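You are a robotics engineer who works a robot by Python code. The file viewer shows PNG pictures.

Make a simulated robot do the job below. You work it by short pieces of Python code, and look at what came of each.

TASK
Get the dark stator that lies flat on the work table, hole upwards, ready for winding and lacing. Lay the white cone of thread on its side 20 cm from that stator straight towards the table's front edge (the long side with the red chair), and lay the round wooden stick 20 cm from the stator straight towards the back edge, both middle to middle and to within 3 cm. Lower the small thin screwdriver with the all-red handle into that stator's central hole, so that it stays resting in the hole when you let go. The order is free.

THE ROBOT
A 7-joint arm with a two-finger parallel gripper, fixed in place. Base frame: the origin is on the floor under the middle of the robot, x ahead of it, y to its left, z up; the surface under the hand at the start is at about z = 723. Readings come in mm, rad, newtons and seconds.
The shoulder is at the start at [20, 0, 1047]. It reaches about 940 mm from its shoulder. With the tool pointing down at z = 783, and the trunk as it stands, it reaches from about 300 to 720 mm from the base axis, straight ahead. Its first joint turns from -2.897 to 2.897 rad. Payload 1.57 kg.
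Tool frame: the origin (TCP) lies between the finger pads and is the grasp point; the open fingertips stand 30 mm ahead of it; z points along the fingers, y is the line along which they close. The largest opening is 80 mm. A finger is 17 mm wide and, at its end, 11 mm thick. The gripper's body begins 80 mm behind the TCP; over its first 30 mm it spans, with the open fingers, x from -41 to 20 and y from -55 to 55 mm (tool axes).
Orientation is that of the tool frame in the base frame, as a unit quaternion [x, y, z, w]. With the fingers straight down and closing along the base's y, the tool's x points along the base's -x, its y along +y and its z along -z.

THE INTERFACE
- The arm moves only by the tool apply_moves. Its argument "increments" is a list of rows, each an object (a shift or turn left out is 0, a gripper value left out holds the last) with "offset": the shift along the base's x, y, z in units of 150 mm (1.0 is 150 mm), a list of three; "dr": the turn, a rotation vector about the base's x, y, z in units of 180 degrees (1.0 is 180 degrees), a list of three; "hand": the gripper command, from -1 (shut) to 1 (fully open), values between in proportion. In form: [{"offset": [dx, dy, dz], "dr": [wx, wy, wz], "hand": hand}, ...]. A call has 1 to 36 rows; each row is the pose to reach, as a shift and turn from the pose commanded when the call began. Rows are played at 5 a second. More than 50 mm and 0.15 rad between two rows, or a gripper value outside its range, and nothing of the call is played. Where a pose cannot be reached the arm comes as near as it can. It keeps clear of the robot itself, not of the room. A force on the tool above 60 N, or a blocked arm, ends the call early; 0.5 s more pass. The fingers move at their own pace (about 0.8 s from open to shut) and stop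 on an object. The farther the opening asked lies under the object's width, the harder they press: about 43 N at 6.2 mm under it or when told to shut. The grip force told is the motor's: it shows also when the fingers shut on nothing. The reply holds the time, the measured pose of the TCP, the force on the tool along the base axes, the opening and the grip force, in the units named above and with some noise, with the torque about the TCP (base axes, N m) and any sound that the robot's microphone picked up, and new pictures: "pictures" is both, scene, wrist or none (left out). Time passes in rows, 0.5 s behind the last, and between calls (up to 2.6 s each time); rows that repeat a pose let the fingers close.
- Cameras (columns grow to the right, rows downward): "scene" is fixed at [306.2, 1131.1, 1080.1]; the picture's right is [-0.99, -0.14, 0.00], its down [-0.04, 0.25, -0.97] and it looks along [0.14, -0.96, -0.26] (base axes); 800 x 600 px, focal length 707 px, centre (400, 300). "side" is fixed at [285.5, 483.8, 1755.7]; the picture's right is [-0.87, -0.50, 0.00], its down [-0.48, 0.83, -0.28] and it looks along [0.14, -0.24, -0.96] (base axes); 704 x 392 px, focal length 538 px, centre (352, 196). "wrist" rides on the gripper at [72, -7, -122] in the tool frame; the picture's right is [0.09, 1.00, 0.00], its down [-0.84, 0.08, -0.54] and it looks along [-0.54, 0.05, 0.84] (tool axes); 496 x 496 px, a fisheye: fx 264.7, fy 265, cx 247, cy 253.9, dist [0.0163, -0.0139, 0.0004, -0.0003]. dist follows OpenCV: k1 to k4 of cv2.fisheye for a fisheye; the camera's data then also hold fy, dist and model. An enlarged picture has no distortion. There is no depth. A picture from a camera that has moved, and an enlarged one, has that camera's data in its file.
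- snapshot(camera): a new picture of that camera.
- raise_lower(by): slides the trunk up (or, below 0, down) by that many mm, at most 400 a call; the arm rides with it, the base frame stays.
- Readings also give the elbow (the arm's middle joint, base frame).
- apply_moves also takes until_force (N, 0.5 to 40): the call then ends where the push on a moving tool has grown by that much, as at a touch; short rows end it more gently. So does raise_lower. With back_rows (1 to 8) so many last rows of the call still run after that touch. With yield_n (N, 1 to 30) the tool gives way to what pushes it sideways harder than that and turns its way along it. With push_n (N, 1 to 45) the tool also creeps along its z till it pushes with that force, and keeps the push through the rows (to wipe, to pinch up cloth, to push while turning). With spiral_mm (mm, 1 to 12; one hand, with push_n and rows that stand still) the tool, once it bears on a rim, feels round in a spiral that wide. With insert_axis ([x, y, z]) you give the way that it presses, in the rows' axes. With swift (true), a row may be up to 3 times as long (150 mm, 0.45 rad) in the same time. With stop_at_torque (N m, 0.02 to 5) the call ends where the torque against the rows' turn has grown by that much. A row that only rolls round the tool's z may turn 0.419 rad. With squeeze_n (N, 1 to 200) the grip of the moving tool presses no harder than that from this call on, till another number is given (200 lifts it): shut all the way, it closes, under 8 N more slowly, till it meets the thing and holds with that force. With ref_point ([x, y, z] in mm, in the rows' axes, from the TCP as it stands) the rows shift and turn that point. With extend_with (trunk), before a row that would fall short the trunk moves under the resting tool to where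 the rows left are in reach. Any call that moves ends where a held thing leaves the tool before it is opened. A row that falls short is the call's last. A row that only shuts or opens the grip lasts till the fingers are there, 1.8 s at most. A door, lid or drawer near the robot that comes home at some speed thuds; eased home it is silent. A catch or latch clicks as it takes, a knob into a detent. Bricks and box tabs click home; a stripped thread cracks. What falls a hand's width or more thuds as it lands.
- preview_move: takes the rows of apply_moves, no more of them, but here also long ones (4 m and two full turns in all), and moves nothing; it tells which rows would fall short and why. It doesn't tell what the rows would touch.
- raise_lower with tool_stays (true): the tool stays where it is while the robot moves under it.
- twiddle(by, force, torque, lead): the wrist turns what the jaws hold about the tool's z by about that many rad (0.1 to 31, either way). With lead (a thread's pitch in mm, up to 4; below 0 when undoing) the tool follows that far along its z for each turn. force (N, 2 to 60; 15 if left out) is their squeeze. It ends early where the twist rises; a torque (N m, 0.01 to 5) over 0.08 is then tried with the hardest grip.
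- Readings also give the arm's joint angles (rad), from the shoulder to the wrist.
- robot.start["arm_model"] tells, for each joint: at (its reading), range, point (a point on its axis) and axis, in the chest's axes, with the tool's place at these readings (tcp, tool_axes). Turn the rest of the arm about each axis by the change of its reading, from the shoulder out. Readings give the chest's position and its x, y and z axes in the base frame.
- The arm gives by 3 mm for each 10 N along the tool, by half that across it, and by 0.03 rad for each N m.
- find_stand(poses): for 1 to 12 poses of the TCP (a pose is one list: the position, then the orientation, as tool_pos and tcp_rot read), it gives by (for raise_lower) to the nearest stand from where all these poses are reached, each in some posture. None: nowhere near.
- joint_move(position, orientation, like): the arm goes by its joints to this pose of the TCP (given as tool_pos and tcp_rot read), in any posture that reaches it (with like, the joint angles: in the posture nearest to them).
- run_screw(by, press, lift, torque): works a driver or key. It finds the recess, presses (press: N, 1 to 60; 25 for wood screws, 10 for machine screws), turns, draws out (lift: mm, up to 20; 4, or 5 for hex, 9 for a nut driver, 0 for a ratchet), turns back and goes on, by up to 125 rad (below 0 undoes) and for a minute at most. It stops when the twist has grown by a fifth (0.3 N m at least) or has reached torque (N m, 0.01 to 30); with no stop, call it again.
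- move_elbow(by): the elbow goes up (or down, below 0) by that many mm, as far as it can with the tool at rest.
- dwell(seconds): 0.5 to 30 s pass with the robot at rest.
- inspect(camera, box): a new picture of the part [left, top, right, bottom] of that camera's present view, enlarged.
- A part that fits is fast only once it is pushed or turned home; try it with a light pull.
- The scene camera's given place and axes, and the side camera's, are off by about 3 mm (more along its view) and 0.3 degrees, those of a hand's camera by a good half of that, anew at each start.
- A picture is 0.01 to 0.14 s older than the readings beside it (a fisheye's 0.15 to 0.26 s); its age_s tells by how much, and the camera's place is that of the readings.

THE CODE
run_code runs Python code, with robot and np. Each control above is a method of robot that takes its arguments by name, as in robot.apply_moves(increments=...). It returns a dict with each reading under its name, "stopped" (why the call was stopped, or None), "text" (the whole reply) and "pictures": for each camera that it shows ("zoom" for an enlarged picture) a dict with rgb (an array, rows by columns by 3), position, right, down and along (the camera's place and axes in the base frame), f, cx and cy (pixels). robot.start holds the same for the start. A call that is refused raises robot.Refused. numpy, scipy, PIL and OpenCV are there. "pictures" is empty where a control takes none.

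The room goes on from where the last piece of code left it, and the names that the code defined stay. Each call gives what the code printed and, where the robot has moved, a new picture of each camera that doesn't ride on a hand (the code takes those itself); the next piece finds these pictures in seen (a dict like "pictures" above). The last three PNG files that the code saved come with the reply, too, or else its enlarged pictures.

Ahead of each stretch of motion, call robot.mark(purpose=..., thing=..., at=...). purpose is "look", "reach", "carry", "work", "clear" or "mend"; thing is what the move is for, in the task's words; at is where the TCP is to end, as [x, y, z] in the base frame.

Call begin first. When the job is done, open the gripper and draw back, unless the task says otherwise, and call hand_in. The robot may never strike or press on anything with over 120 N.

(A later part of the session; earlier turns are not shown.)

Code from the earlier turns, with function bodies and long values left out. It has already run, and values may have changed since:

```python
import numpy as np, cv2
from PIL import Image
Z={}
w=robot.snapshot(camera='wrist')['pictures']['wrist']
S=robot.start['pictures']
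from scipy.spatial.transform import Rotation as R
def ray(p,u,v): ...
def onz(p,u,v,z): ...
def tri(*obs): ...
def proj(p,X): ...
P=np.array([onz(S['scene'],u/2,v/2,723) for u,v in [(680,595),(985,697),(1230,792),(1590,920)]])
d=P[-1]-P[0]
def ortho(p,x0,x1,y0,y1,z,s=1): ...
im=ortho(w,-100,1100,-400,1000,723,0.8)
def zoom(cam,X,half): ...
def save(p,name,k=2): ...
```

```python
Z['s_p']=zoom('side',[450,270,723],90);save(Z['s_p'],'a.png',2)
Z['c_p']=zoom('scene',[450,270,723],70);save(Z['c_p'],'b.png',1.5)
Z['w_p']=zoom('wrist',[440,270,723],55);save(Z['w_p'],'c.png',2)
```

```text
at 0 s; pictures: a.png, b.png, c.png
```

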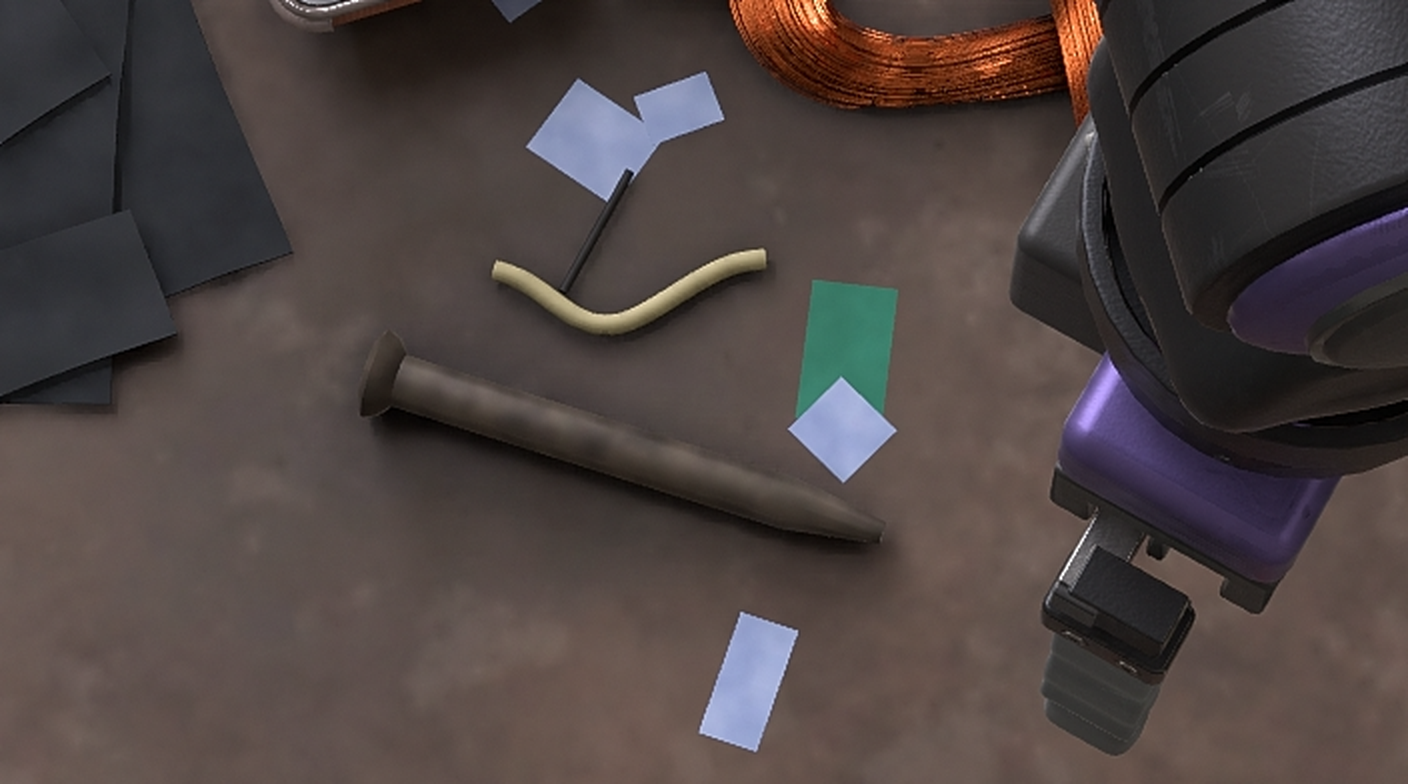

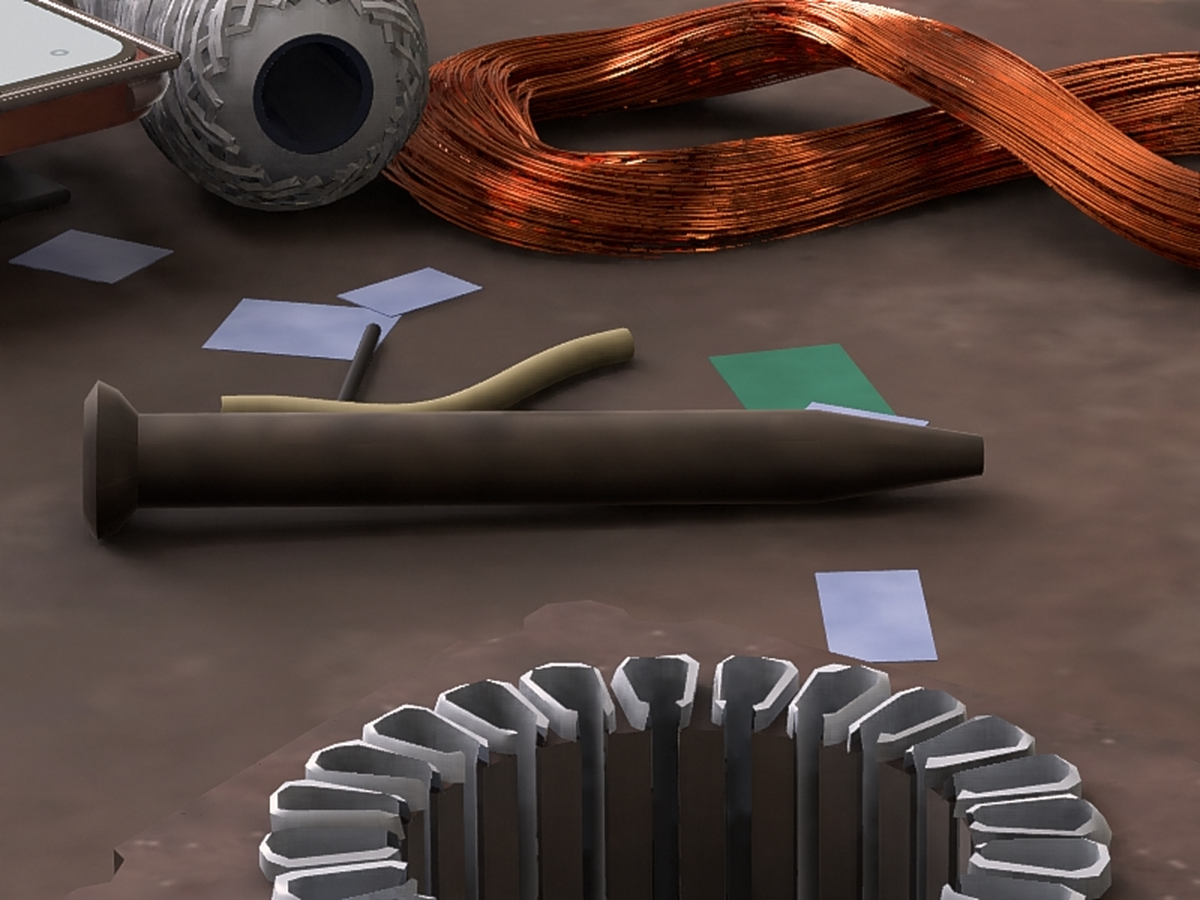

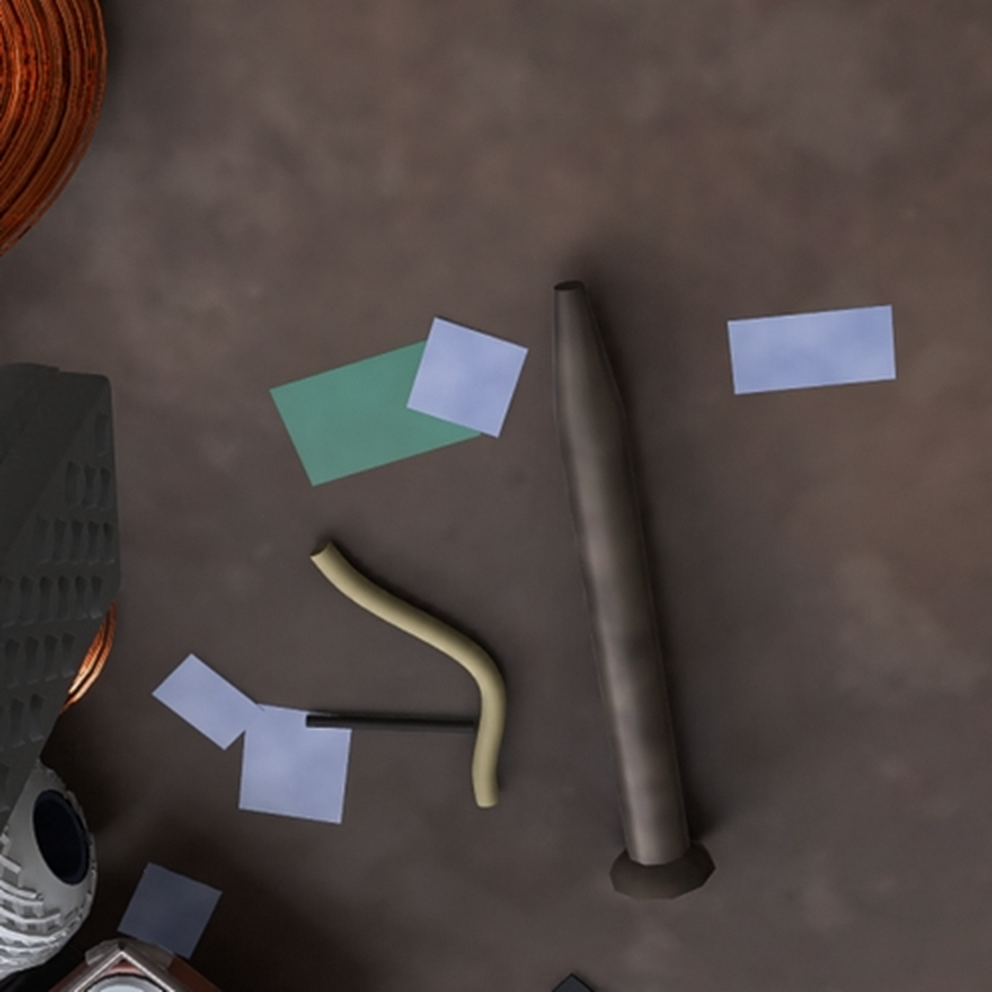

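```python
Z['s_f']=zoom('side',[313,337,993],60);save(Z['s_f'],'a.png',2)
Z['c_f']=zoom('scene',[313,337,1010],70);save(Z['c_f'],'b.png',1.5)
Z['w_st']=zoom('wrist',[402,484,750],50);save(Z['w_st'],'c.png',2)
for k,s in (('s_f',2),('c_f',1.5)):
    print(k,proj(Z[k],[[313.3+dx,297.2+dy,993.5] for dx in(-8.5,8.5) for dy in (40,51,-40)])*s)
```

```text
s_f [[ 767.4  430.7]
 [ 724.   508.2]
 [1074.4 -117.4]
 [ 645.7  362.2]
 [ 602.   439.3]
 [ 954.8 -182.5]]
c_f [[665.  585.3]
 [664.8 594.8]
 [666.3 523.4]
 [532.4 583.3]
 [530.4 592.7]
 [545.5 521.7]]
at 0 s; pictures: a.png, b.png, c.png
```

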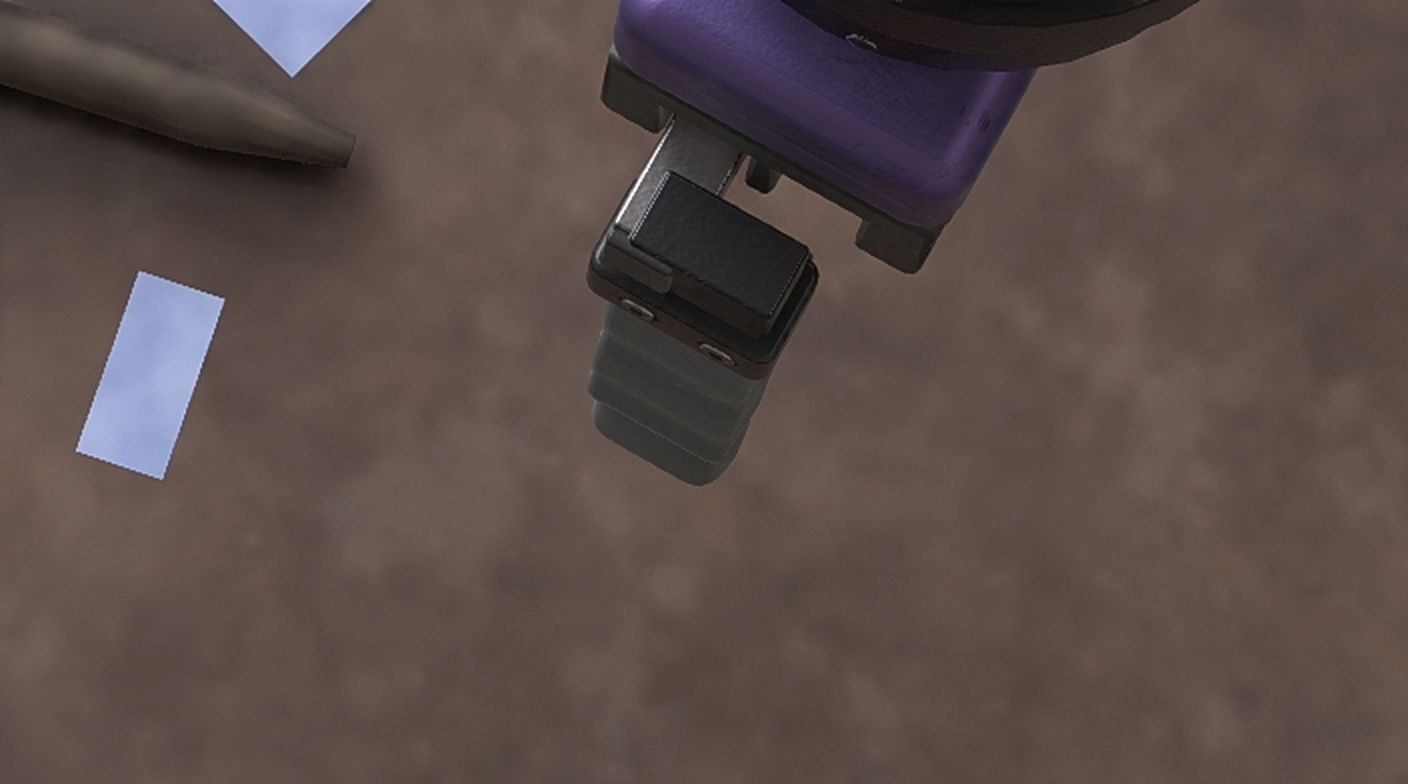

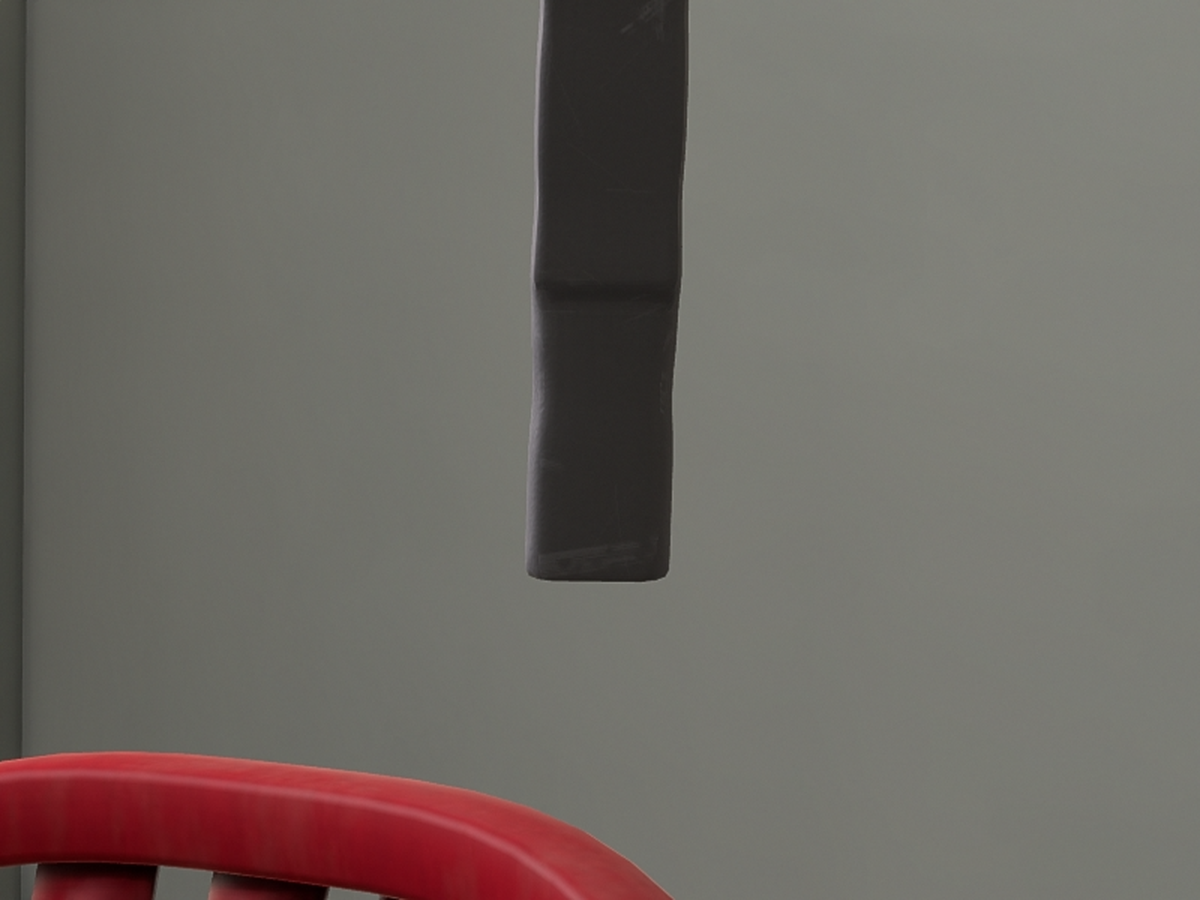

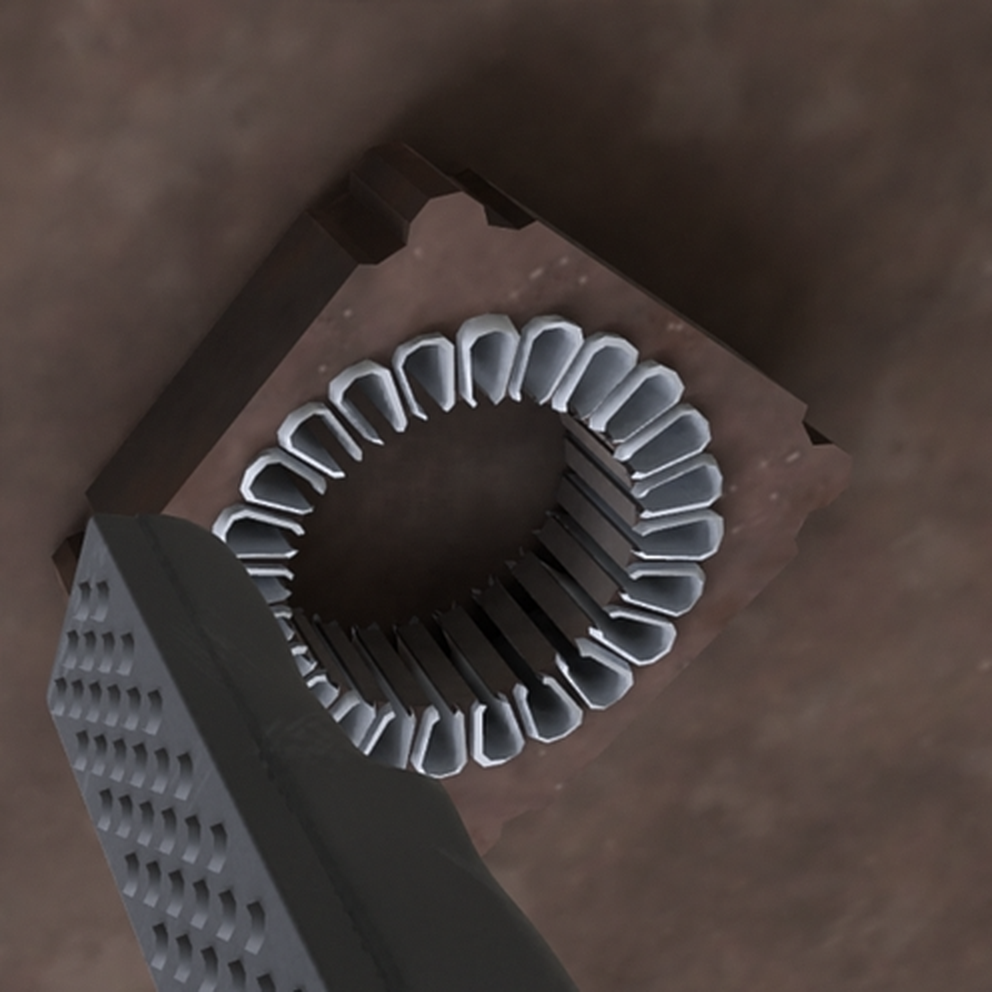

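```python
from scipy.optimize import least_squares
def kind(p):
    pos=np.array(p['position'])
    if np.linalg.norm(pos-S['side']['position'])<1: return 0
    if np.linalg.norm(pos-S['scene']['position'])<1: return 1
    return 2
CAL=np.zeros((3,6))
def cor(p,cal=None):
    cal=CAL if cal is None else cal
    c=cal[kind(p)]
    M=np.stack([p['right'],p['down'],p['along']],1).astype(float)
    M2=M@R.from_rotvec(np.radians(c[3:])).as_matrix()
    q=dict(p);q['position']=np.array(p['position'])+M@c[:3];q['right'],q['down'],q['along']=M2.T
    return q
print(Z['w_p']['along'],w['along'],Z['w_sd']['along'])
def O(k,u,v,s): return (Z[k],u/s,v/s)
OBS={
 'p1':[O('s_p',741,612,2),O('c_p',815,573,1.5),O('w_p',735,394,2)],
 'p2':[O('s_p',798,631,2),O('c_p',918,570,1.5),O('w_p',727,321,2)],
 'p3':[O('s_p',757,752,2),O('c_p',937,660,1.5),O('w_p',891,305,2)],
 'pg1':[O('s_p',813,280,2),O('c_p',709,357,1.5),O('w_p',313,486,2)],
 'pg2':[O('s_p',898,289,2),O('c_p',839,344,1.5),O('w_p',270,390,2)],
 'pb1':[O('s_p',527,147,2),O('c_p',202,347,1.5),O('w_p',341,824,2)],
 'pb2':[O('s_p',578,79,2),O('c_p',244,298,1.5),O('w_p',239,808,2)],
 'pb3':[O('s_p',707,72,2),O('c_p',429,267,1.5),O('w_p',152,693,2)],
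 'pb4':[O('s_p',724,119,2),O('c_p',482,288,1.5),O('w_p',191,654,2)],
 'tip':[O('s_sd',981,91,2),O('c_sd',741,223,1.5),O('w_sd',128,459,2)],
 'butt':[O('s_sd',430,704,2),O('c_sd',533,722,1.5)],
 'neck':[O('s_sd',700,405,2),O('w_sd',428,584,2)],
 'st1':[O('s_st2',1040,552,2),O('c_st2',829,556,1.5),O('w_st',807,405,2)],
 'st_c':[O('s_st2',694,394,2),O('c_st2',608,335,1.5)],
 'cb':[O('s_cone2',676,677,2),O('c_p',313,94,1.5),O('w_p',61,836,2)],
 'pfar':[O('s_cone',475,24,1),O('c_cone',525,109,1),(w,50,263.5)],
 'sheet':[O('s_stick',311,264,1),O('c_stick',448,474,1)],
}
# stator edge point: near-robot corner side
OBS['st1']=[O('s_st2',1040,552,2),O('c_st2',1080,354,1.5),O('w_st',538,222,2)]
KNOWN=[(O('s_f',650,461,2),[313.3,297.2+50,993.5],1.5),(O('c_f',597,581,1.5),[313.3,297.2+48,993.5],1.0)]
def ba():
    names=list(OBS)
    X0=np.array([tri(*OBS[n])[0] for n in names])
    def res(x):
        cal=x[:18].reshape(3,6);X=x[19:].reshape(-1,3);r=[]
        sig=np.array([[2.5,2.5,4,.25,.25,.25]]*2+[[1.4,1.4,2,.15,.15,.15]])
        r+=list((cal/sig).ravel()); r.append((x[18]-723)/1.5)
        for n,P in zip(names,X):
            for p,u,v in OBS[n]:
                o,d=ray(cor(p,cal),u,v);r+=list(np.cross(P-o,d)/(0.5 if p.get('model')!='fisheye' else 2))
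            if n[0]=='p': r.append((P[2]-x[18]-0.3)/0.4)
        for (p,u,v),P,s in KNOWN:
            o,d=ray(cor(p,cal),u,v);r+=list(np.cross(P-o,d)/s)
        return np.array(r)
    s=least_squares(res,np.r_[np.zeros(18),723,X0.ravel()])
    return s.x[:18].reshape(3,6),s.x[18],dict(zip(names,s.x[19:].reshape(-1,3))),s.cost
CAL,ZT,PTS,cost=ba()
with np.printoptions(precision=2): print(CAL,ZT,cost)
def T(*obs): return tri(*[(cor(p),u,v) for p,u,v in obs])
def On(o,z): return onz(cor(o[0]),o[1],o[2],z)
for n in OBS: print(n,T(*OBS[n]))
zt=PTS['st1'][2]+3
for pr in (((505,385),(884,400)),((700,200),(690,586)),((415,382),(972,405))):
    A,B=[On(O('s_st2',*q,2),zt) for q in pr];print(np.linalg.norm(A-B),(A+B)/2)
for pr in (((389,664),(471,743)),((549,482),(634,563)),((624,412),(700,479)),((800,275),(813,288))):
    A,B=[On(O('s_sd',*q,2),733) for q in pr];print('sd w',np.linalg.norm(A-B),(A+B)/2)
```

```text
[ 0.5  0.1 -0.8] [ 0.5  0.1 -0.8] [ 0.5  0.1 -0.8]
[[ 0.6   0.18  0.56 -0.07  0.17 -0.2 ]
 [-1.36  0.98  0.32  0.03  0.12  0.11]
 [ 0.14  1.13  1.62 -0.12  0.02 -0.04]] 722.4463435870683 3.6892631233411235
p1 (array([411.2, 313.2, 722.8]), [0.0, 0.0, 0.0])
p2 (array([396.4, 310.1, 722.8]), [0.2, 0.1, 0.1])
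p3 (array([390. , 341.5, 722.8]), [0.1, 0.1, 0.0])
pg1 (array([439. , 229.7, 722.8]), [0.0, 0.1, 0.1])
pg2 (array([419.1, 221. , 722.7]), [0.1, 0.1, 0.1])
pb1 (array([520.7, 235.9, 722.7]), [0.1, 0.1, 0.2])
pb2 (array([518.8, 213.4, 722.7]), [0.1, 0.1, 0.1])
pb3 (array([491.1, 195.1, 722.7]), [0.1, 0.1, 0.0])
pb4 (array([480.6, 203.8, 722.7]), [0.1, 0.0, 0.1])
tip (array([232.4, 343.2, 731.5]), [0.1, 0.1, 0.2])
butt (array([262.2, 469.4, 731.3]), [0.0, 0.0])
neck (array([247.7, 408.6, 731.9]), [0.1, 0.1])
st1 (array([337.7, 476.6, 761.1]), [0.2, 0.0, 0.2])
st_c (array([404.8, 484.2, 763.4]), [0.2, 0.2])
cb (array([513.6, 180.1, 747. ]), [0.1, 0.0, 0.1])
pfar (array([ 586.6, -153.8,  722.3]), [0.2, 0.3, 0.4])
sheet (array([721.7, 353.7, 723.5]), [0.0, 0.0])
67.8759975462916 [404.9 483.9 764.1]
67.4440829337386 [405.  483.7 764.1]
99.76120813338298 [405.  484.2 764.1]
sd w 17.351439362362303 [262.3 469.3 733. ]
sd w 18.036506911968864 [253.9 432.9 733. ]
sd w 15.634211845321289 [250.  417.1 733. ]
sd w 2.8525494708990493 [242.4 383.5 733. ]
at 0 s; pictures: none, as the robot has not moved
```

```python
Z['s_stick2']=zoom('side',[793,272,737],65);save(Z['s_stick2'],'a.png',2)
Z['c_cone2']=zoom('scene',[540,130,750],67);save(Z['c_cone2'],'b.png',1.5)
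for nm,pts in dict(back=[(97,0),(113,125),(155,465),(195,783)],front=[(760,0),(930,490),(975,630),(1022,783)]).items():
    P=np.array([On((S['side'],u/2,v/2),722.5) for u,v in pts]); d=P[-1]-P[0];print(nm,np.degrees(np.arctan2(d[1],d[0])))
print('stick near',T((Z['s_stick'],367,187),(Z['c_stick'],600,328)))
print('stick far',T((Z['s_stick'],221,82),(Z['c_stick'],103,291)))
```

```text
back 134.86123332381487
front 135.31899180180497
stick near (array([713.4, 281.9, 736.2]), [1.1, 1.1])
stick far (array([865.9, 265.9, 733. ]), [0.3, 0.3])
at 0 s; pictures: a.png, b.png
```

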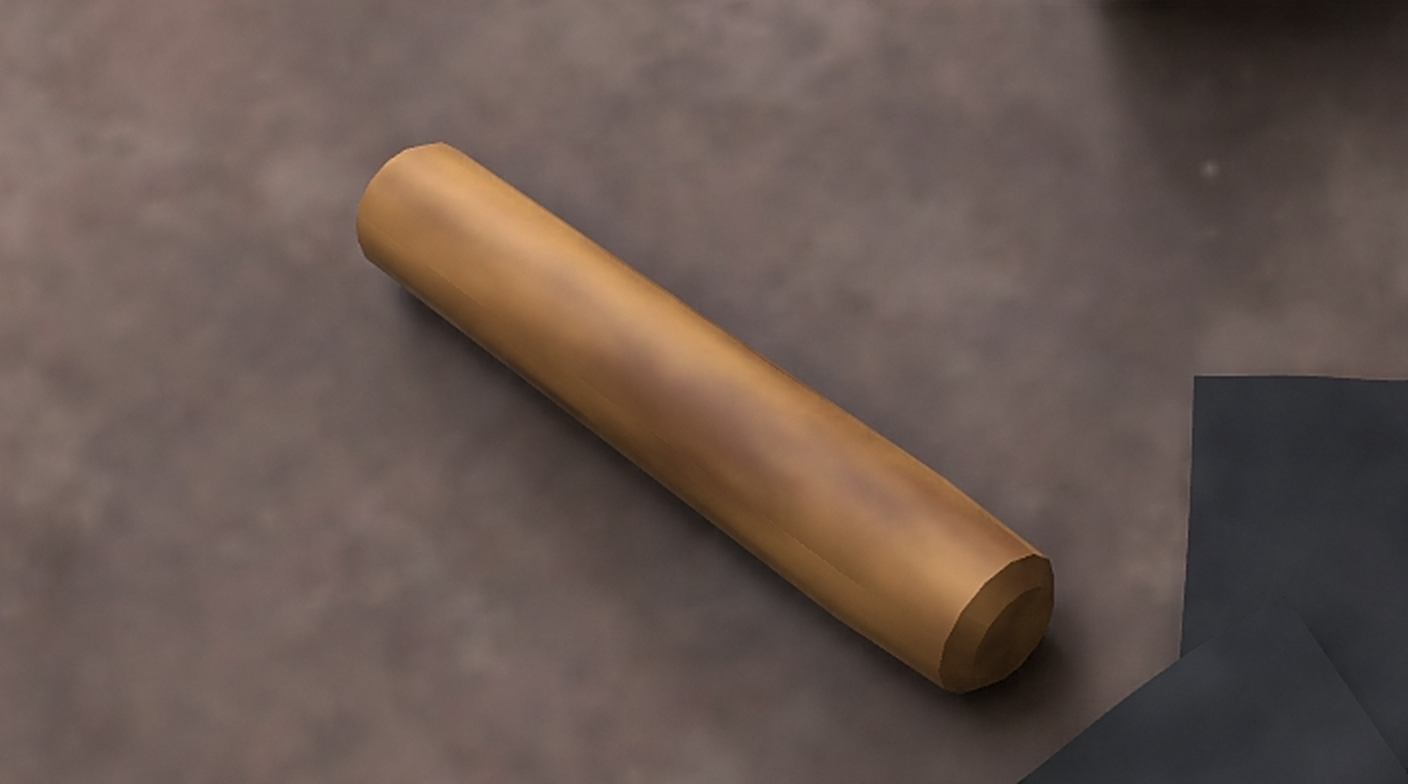

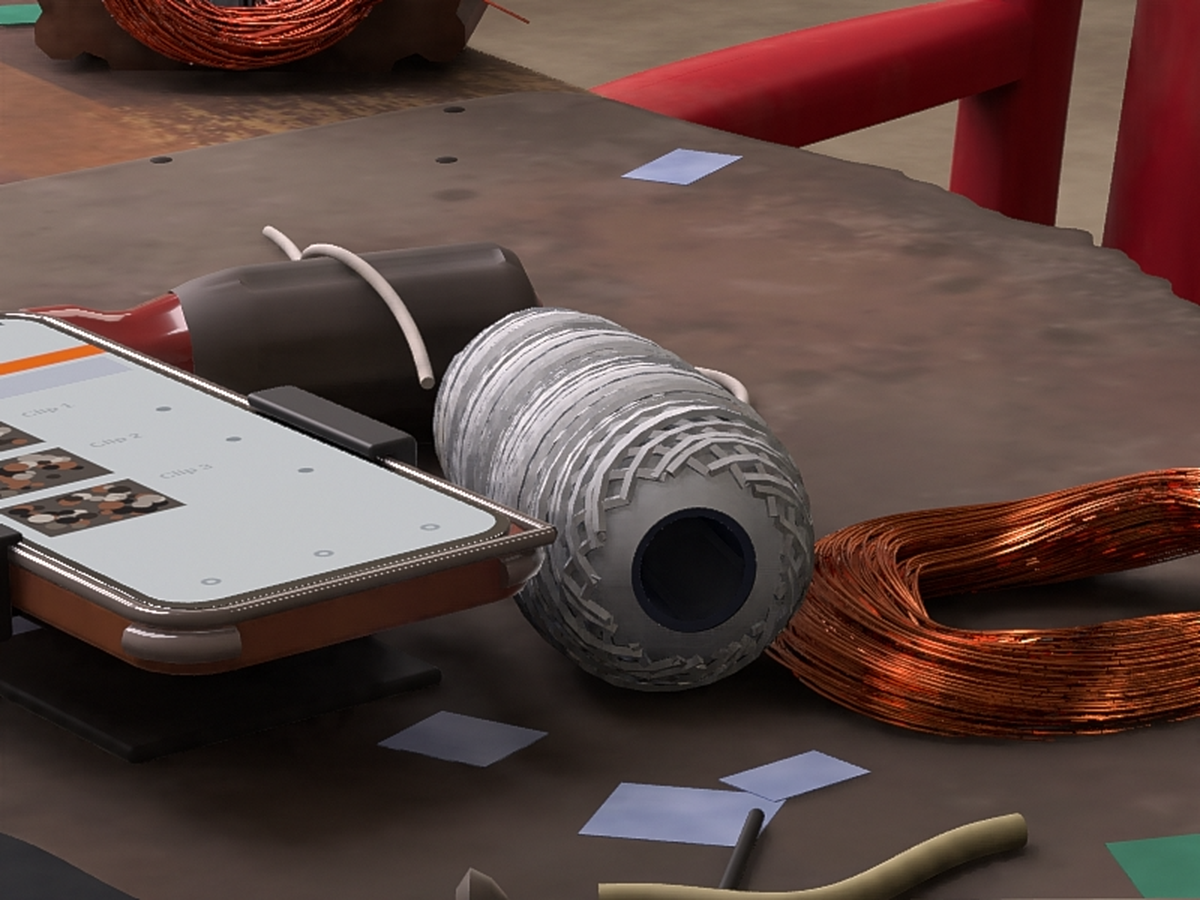

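```python
from scipy.interpolate import CubicSpline, PchipInterpolator
ZT=722.5
SC=np.array([405.,484.]);BACK=np.array([1,1])/2**.5
sn=T(O('s_stick2',1010,634,2),O('c_stick',600,328,1));print(sn)
for pr in (((445,142),(366,258)),((735,335),(640,465)),((1048,558),(945,688))):
    A,B=[On(O('s_stick2',*q,2),736) for q in pr];print(np.linalg.norm(A-B),(A+B)/2)
print(T(O('s_stick2',405,200,2),O('c_stick',110,291,1)))
def ori(az,tilt):
    """az: azimuth of tool x (camera side), deg; tilt>0: fingers point toward the camera side"""
    return R.from_euler('z',az-180,degrees=True)*R.from_quat([0,1,0,0])*R.from_euler('y',tilt,degrees=True)
print(ori(174,-35).as_matrix().round(2).tolist())
ST=dict(p=np.array(robot.start['tool_pos'],float),az=180.,tilt=0.,w=80.)
def hand(wd): return float(np.clip(wd/40-1,-1,1))
def rows_of(states):
    R0=ori(ST['az'],ST['tilt'])
    return [dict(offset=((s[:3]-ST['p'])/150).tolist(),dr=((ori(s[3],s[4])*R0.inv()).as_rotvec()/np.pi).tolist(),hand=hand(s[5])) for s in states]
def cur(): return np.r_[ST['p'],ST['az'],ST['tilt'],ST['w']]
def plan(ctrl,vmax=42,wmax=0.12,nmin=3):
    """smooth B-spline from the present state through control points (last is met), eased at both ends"""
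    from scipy.interpolate import BSpline
    C=np.array([cur()]+[np.array(c,float) for c in ctrl]);n=len(C);k=min(2,n-1)
    kn=np.r_[np.zeros(k),np.linspace(0,1,n-k+1),np.ones(k)]
    u=np.linspace(0,1,600);P=BSpline(kn,C,k)(u);D=np.diff(P,axis=0)
    c=np.r_[0,np.cumsum(np.maximum(np.linalg.norm(D[:,:3],axis=1)/vmax,np.radians(np.hypot(D[:,3],D[:,4]))/wmax)+1e-9)]
    N=nmin
    while True:
        i=np.arange(N);v=np.minimum(1,np.minimum((i+.8)/3,(N-i-.4)/3.5))
        if v.sum()>=c[-1]: break
        N+=1
    s=np.cumsum(v)/v.sum()*c[-1]
    return np.stack([np.interp(s,c,P[:,j]) for j in range(6)],1)
def play(states,**kw):
    global LAST
    r=robot.apply_moves(increments=rows_of(states),**kw);LAST=r
    s=states[-1];ST.update(p=np.array(s[:3]),az=s[3],tilt=s[4],w=s[5])
    if r['stopped']: ST['p']=np.array(r['tool_pos'],float)
    print(r['text']);return r
def prev(states): print(robot.preview_move(increments=rows_of(np.array(states,float)))['text'])
for tl in (-30,-35):
    z=ori(174,tl).as_matrix()[:,2];g=np.array([785,274.5,736.5])-z*23
    z2=ori(225,tl).as_matrix()[:,2];q=np.r_[SC+195*BACK,736.5]-z2*23
    print(tl,g,q)
    prev([np.r_[g-z*70,174,tl,60],np.r_[g,174,tl,60],np.r_[g+[0,0,60],174,tl,60],np.r_[q+[0,0,60],225,tl,60],np.r_[q,225,tl,60]])
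```

```text
(array([712.2, 282.9, 736.5]), [0.4, 0.4])
27.211704269311014 [861.8 267.5 736. ]
30.72561587382742 [791.8 274.3 736. ]
31.14226447793754 [716.3 282.3 736. ]
(array([863.3, 267.1, 733.6]), [0.1, 0.1])
[[-0.81, 0.1, 0.57], [0.09, 0.99, -0.06], [-0.57, 0.0, -0.82]]
-30 [773.6 275.7 756.4] [534.8 613.8 756.4]
every row is in reach
-35 [771.9 275.9 755.3] [533.6 612.6 755.3]
every row is in reach
at 0 s; pictures: scene, side
```

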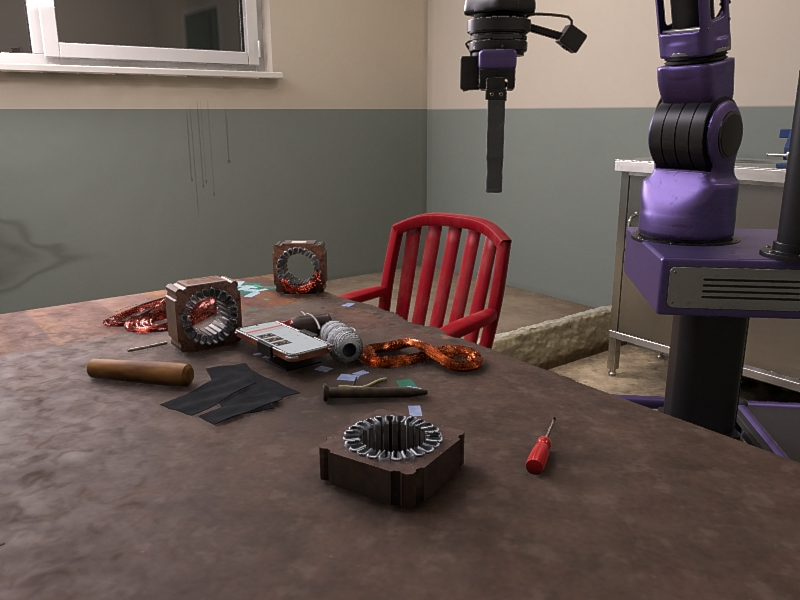

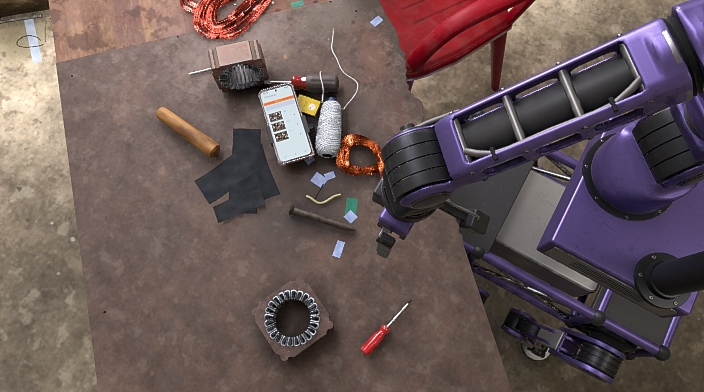

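```python
tl=-32
zs=ori(174,tl).as_matrix()[:,2]
G=np.array([785,275.3,737.5])-zs*21.5
print(G)
robot.mark(purpose='reach',thing='round wooden stick',at=G.tolist())
P=plan([np.r_[G-zs*170,174,tl+4,58],np.r_[G-zs*55,174,tl,58]])
print(len(P))
r=play(P,pictures='wrist')
def overlay(p,pts,name,k=2,lines=()):
    im=cv2.resize(p['rgb'],None,fx=k,fy=k,interpolation=cv2.INTER_CUBIC).copy()
    for q in proj(cor(p),np.array(pts,float))*k: cv2.drawMarker(im,(int(round(q[0])),int(round(q[1]))),(0,255,0),cv2.MARKER_CROSS,12,1)
    for L in lines: cv2.polylines(im,[np.round(proj(cor(p),np.array(L,float))*k).astype(np.int32)],False,(0,255,255),1)
    Image.fromarray(im).save(name)
Z['w1']=r['pictures']['wrist']
overlay(Z['w1'],[[712.2,282.9,737],[785,275.3,737.5],[865.5,267,736]],'a.png')
```

```text
[773.7 276.5 755.7]
15
clock: 3.5
tool_pos: [743.8, 279.3, 803.4]
tcp_rot: [0.047, 0.96, -0.013, 0.274]
wrist_force: [-1.2, -0.1, -0.1]
ft_torque: [-0.01, 0.03, 0.03]
gripper_width: 60.1
grip_force: 0.2
joint angles: [-0.543, 1.232, -0.229, 0.869, -0.176, 0.592, 0.742]
elbow: [327.4, 172.7, 1133.5]
joints allow a turn about the tool's z of: [2.618, -4.014]
trunk travel left (down, up): [-62.0, 53.0]
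chest position: [-0.2, 1.0, 1045.9]
chest axes: [[1.0, 0.0, 0.0], [0.0, 1.0, 0.0], [0.0, 0.0, 1.0]]
at 4 s; pictures: scene, side, a.png
```

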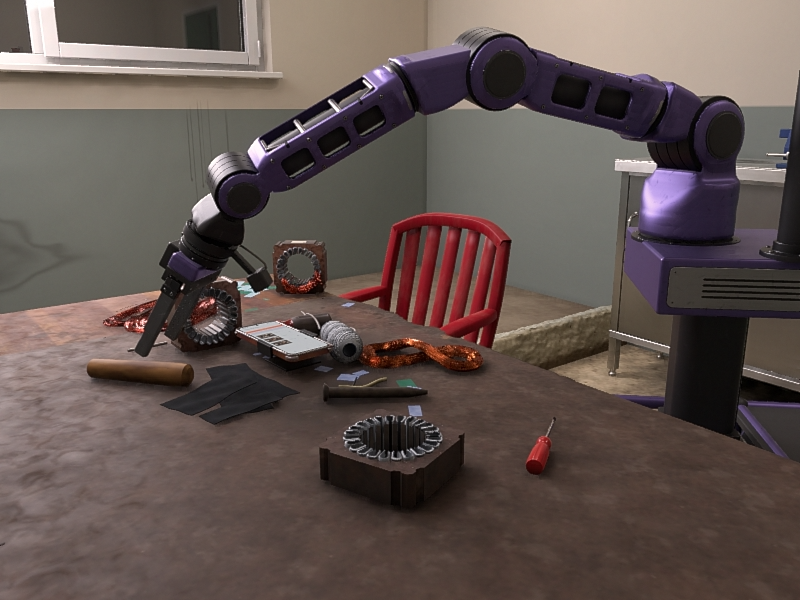

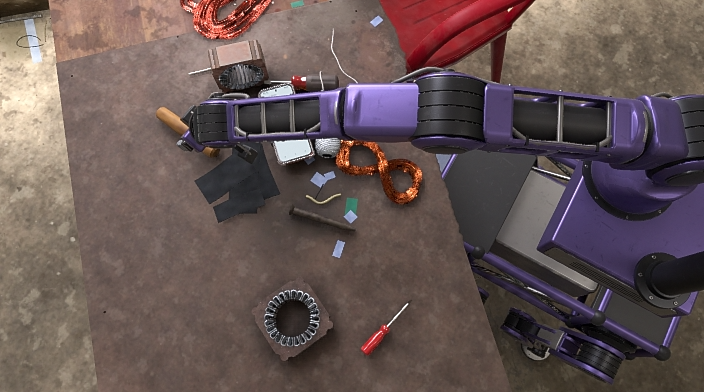

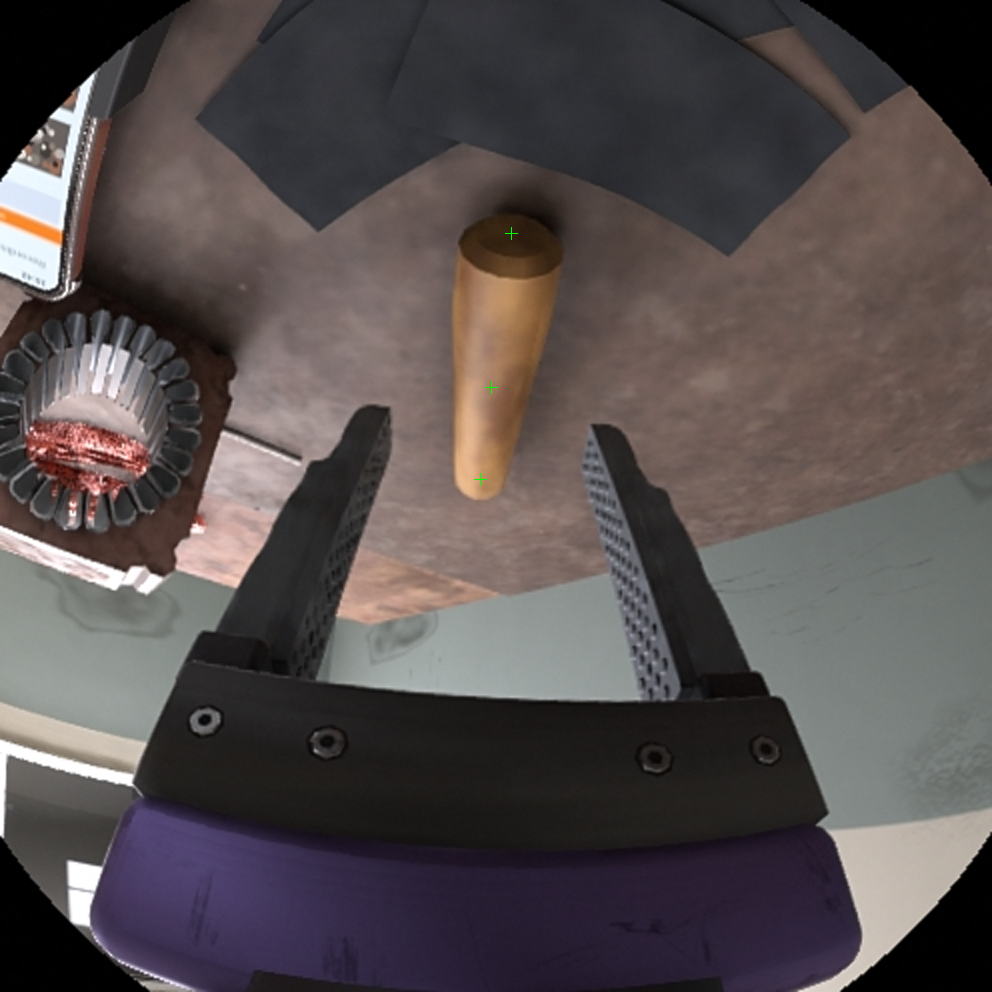

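```python
P=plan([np.r_[G,174,tl,58]],vmax=25)
P=np.vstack([P,P[-1],np.r_[G,174,tl,0]])
r=play(P,pictures='wrist',squeeze_n=30)
save(r['pictures']['wrist'],'a.png',1.5)
```

```text
clock: 6.5
tool_pos: [773.3, 277.0, 757.1]
tcp_rot: [0.047, 0.96, -0.014, 0.274]
wrist_force: [-0.5, -0.2, 0.3]
mean force: [-0.16, -0.18, 0.04]
ft_torque: [0.0, 0.05, -0.02]
gripper_width: 26.5
grip_force: 27.3
joint angles: [-0.48, 1.461, -0.204, 0.52, -0.162, 0.702, 0.707]
elbow: [342.7, 160.6, 1051.7]
joints allow a turn about the tool's z of: [2.443, -3.84]
trunk travel left (down, up): [-62.0, 53.0]
chest position: [-0.2, 1.0, 1045.9]
chest axes: [[1.0, 0.0, 0.0], [0.0, 1.0, 0.0], [0.0, 0.0, 1.0]]
at 6 s; pictures: scene, side, a.png
```

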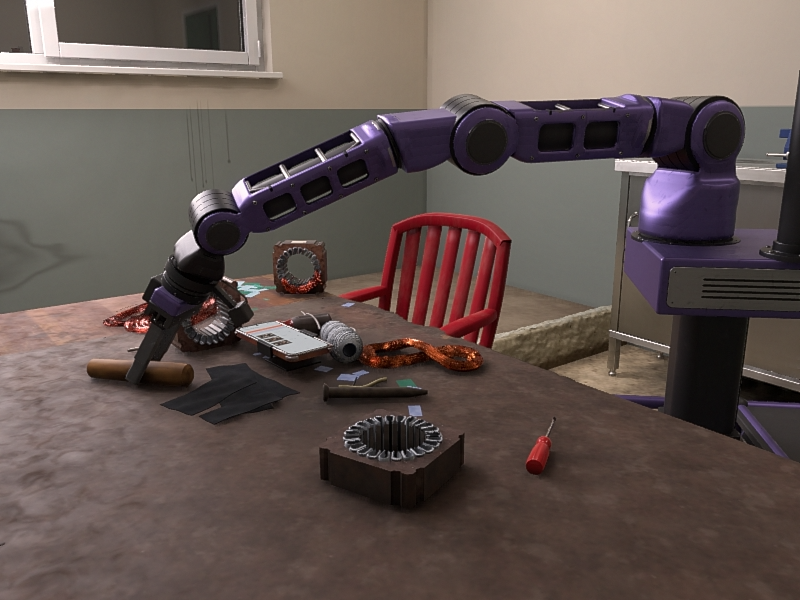

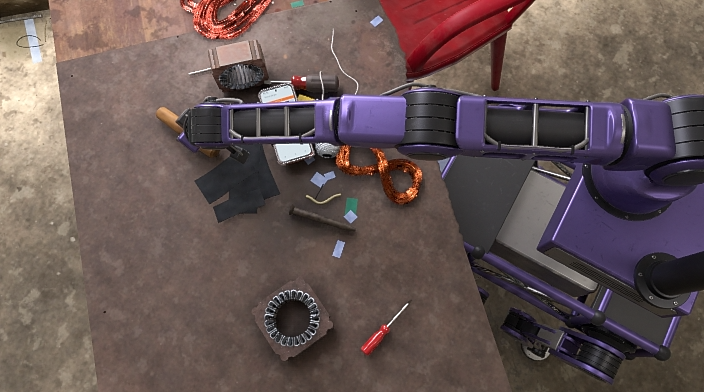

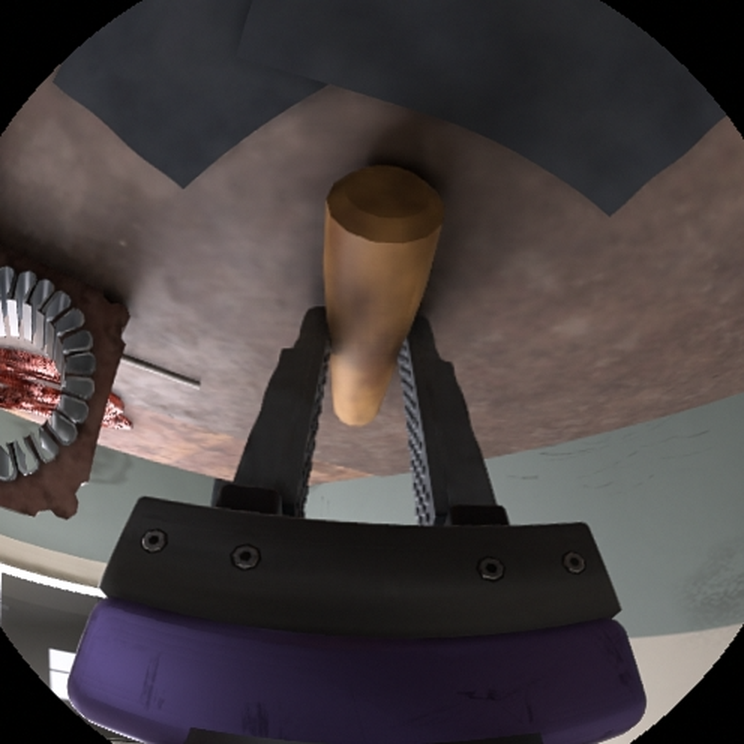

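```python
Q=np.r_[SC+184.5*BACK,G[2]]
robot.mark(purpose='carry',thing='round wooden stick',at=Q.tolist())
P=plan([np.r_[G+[-8,0,75],176,tl,0],np.r_[Q+[0,-3,80],223,tl,0],np.r_[Q+[0,0,8],225,tl,0]])
prev(P);print(len(P))
r=play(P)
if not r['stopped'] and r['gripper_width']>20:
    r=play(np.array([np.r_[Q+[0,0,d],225,tl,0] for d in (5,3,1.5,0,-1,-2,-3)]),until_force=2.5,pictures='wrist')
    save(r['pictures']['wrist'],'a.png',1.5)
```

```text
every row is in reach
15
clock: 9.8
tool_pos: [536.7, 613.6, 763.7]
tcp_rot: [-0.366, 0.889, 0.104, 0.253]
wrist_force: [0.6, -0.1, -1.3]
ft_torque: [-0.02, 0.0, 0.01]
gripper_width: 26.5
grip_force: 27.6
joint angles: [-0.85, 1.351, 0.101, 0.719, -0.264, 0.529, 0.253]
elbow: [251.5, 274.7, 1089.2]
joints allow a turn about the tool's z of: [3.142, -3.491]
trunk travel left (down, up): [-62.0, 53.0]
chest position: [-0.1, 1.1, 1045.9]
chest axes: [[1.0, 0.0, -0.0002], [0.0, 1.0, -0.0001], [0.0002, 0.0001, 1.0]]
clock: 11.7
tool_pos: [537.1, 615.8, 756.8]
tcp_rot: [-0.366, 0.889, 0.104, 0.253]
wrist_force: [0.3, 0.0, 0.1]
ft_torque: [0.0, -0.02, -0.02]
gripper_width: 26.5
grip_force: 27.1
joint angles: [-0.853, 1.374, 0.099, 0.695, -0.262, 0.529, 0.253]
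elbow: [253.4, 275.1, 1084.2]
joints allow a turn about the tool's z of: [3.142, -3.491]
trunk travel left (down, up): [-62.0, 53.0]
chest position: [-0.2, 1.0, 1045.8]
chest axes: [[1.0, 0.0, 0.0], [0.0, 1.0, 0.0], [0.0, 0.0, 1.0]]
stopped in row 7: the force on the tool changed by as much as was asked; the commanded pose now lies on the row's line, as far along as the tool got
at 12 s; pictures: scene, side, a.png
```

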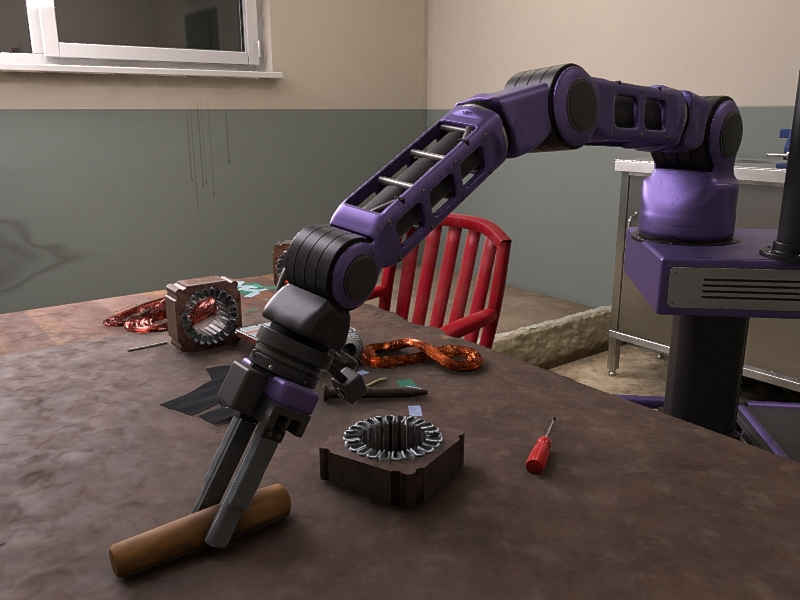

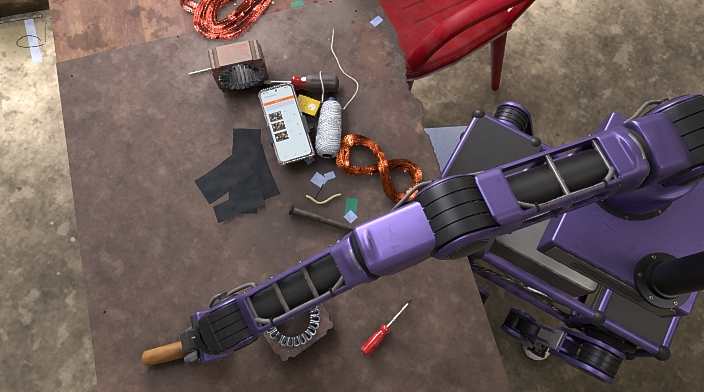

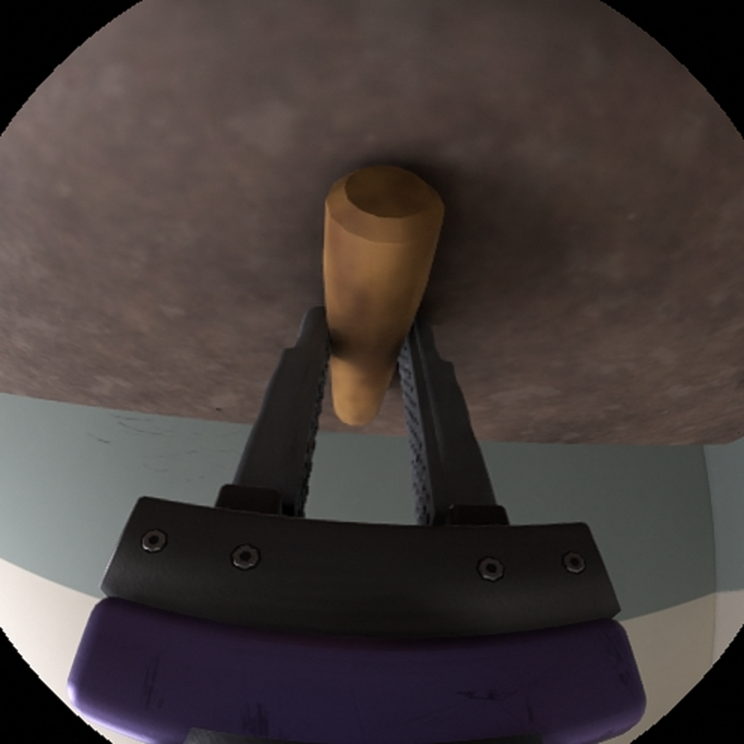

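```python
ST['p']=np.r_[Q[:2],756.3]
BUTT=np.array([262.2,469.4,731.5]);TIP=np.array([232.4,343.2,731.5]);A=(TIP-BUTT)/np.linalg.norm(TIP-BUTT)
azs=np.degrees(np.arctan2(A[1],A[0]))%360;ts=-12
z1=ori(azs,ts).as_matrix()[:,2]
G2=BUTT+75*A-z1*23.8;print(azs,G2)
zq=ori(225,tl).as_matrix()[:,2]
robot.mark(purpose='clear',thing='round wooden stick',at=ST['p'].tolist())
r=play(np.array([np.r_[ST['p'],225,tl,wd] for wd in (34,44)]))
robot.mark(purpose='reach',thing='small thin screwdriver with the all-red handle',at=G2.tolist())
P=plan([np.r_[Q-zq*115,225,tl,44],np.r_[G2+[15,15,125],azs-3,ts-2,36],np.r_[G2-z1*45,azs,ts,34]])
prev(P);print(P)
r=play(P,pictures='wrist')
Z['w2']=r['pictures']['wrist']
overlay(Z['w2'],[BUTT,BUTT+62.5*A,BUTT+75*A,TIP],'a.png')
```

```text
256.7139389820111 [243.8 391.6 754.8]
clock: 12.7
tool_pos: [537.1, 615.9, 756.8]
tcp_rot: [-0.366, 0.889, 0.105, 0.254]
wrist_force: [-0.7, -0.1, 0.7]
mean force: [0.08, -0.02, -0.37]
ft_torque: [0.03, -0.03, -0.01]
gripper_width: 43.4
grip_force: 0.1
joint angles: [-0.853, 1.374, 0.099, 0.695, -0.264, 0.527, 0.253]
elbow: [253.4, 275.1, 1084.2]
joints allow a turn about the tool's z of: [3.142, -3.491]
trunk travel left (down, up): [-62.0, 53.0]
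chest position: [-0.2, 1.0, 1045.9]
chest axes: [[1.0, 0.0, 0.0], [0.0, 1.0, 0.0], [0.0, 0.0, 1.0]]
every row is in reach
[[531.3 610.4 765.1 225.  -32.   44. ]
 [520.7 600.5 783.7 225.3 -31.8  43.9]
 [500.8 583.3 809.2 226.4 -31.1  43.6]
 [475.5 562.8 831.2 228.4 -29.8  43. ]
 [447.2 541.  847.5 231.2 -28.1  42.3]
 [416.8 518.5 858.6 234.5 -26.1  41.4]
 [385.3 495.9 865.2 238.2 -23.7  40.3]
 [353.3 473.2 868.2 242.1 -21.3  39.2]
 [321.5 450.  867.  246.1 -18.8  38.1]
 [290.8 426.7 859.4 250.  -16.3  36.8]
 [263.7 404.6 841.8 253.5 -14.1  35.5]
 [249.  390.9 820.8 255.6 -12.7  34.6]
 [243.2 384.5 805.1 256.5 -12.2  34.2]
 [241.7 382.5 798.8 256.7 -12.   34. ]]
clock: 15.7
tool_pos: [241.0, 380.8, 798.3]
tcp_rot: [-0.617, 0.78, 0.064, 0.081]
wrist_force: [-0.3, 0.3, -0.9]
ft_torque: [-0.06, 0.01, 0.02]
gripper_width: 33.4
grip_force: 0.0
joint angles: [-0.782, 0.597, 0.265, 2.166, -0.374, 0.211, 0.007]
elbow: [178.1, 169.4, 1325.5]
joints allow a turn about the tool's z of: [4.363, -3.84]
trunk travel left (down, up): [-62.0, 53.0]
chest position: [-0.1, 1.1, 1045.9]
chest axes: [[1.0, 0.0, -0.0001], [0.0, 1.0, -0.0001], [0.0001, 0.0001, 1.0]]
at 16 s; pictures: scene, side, a.png
```

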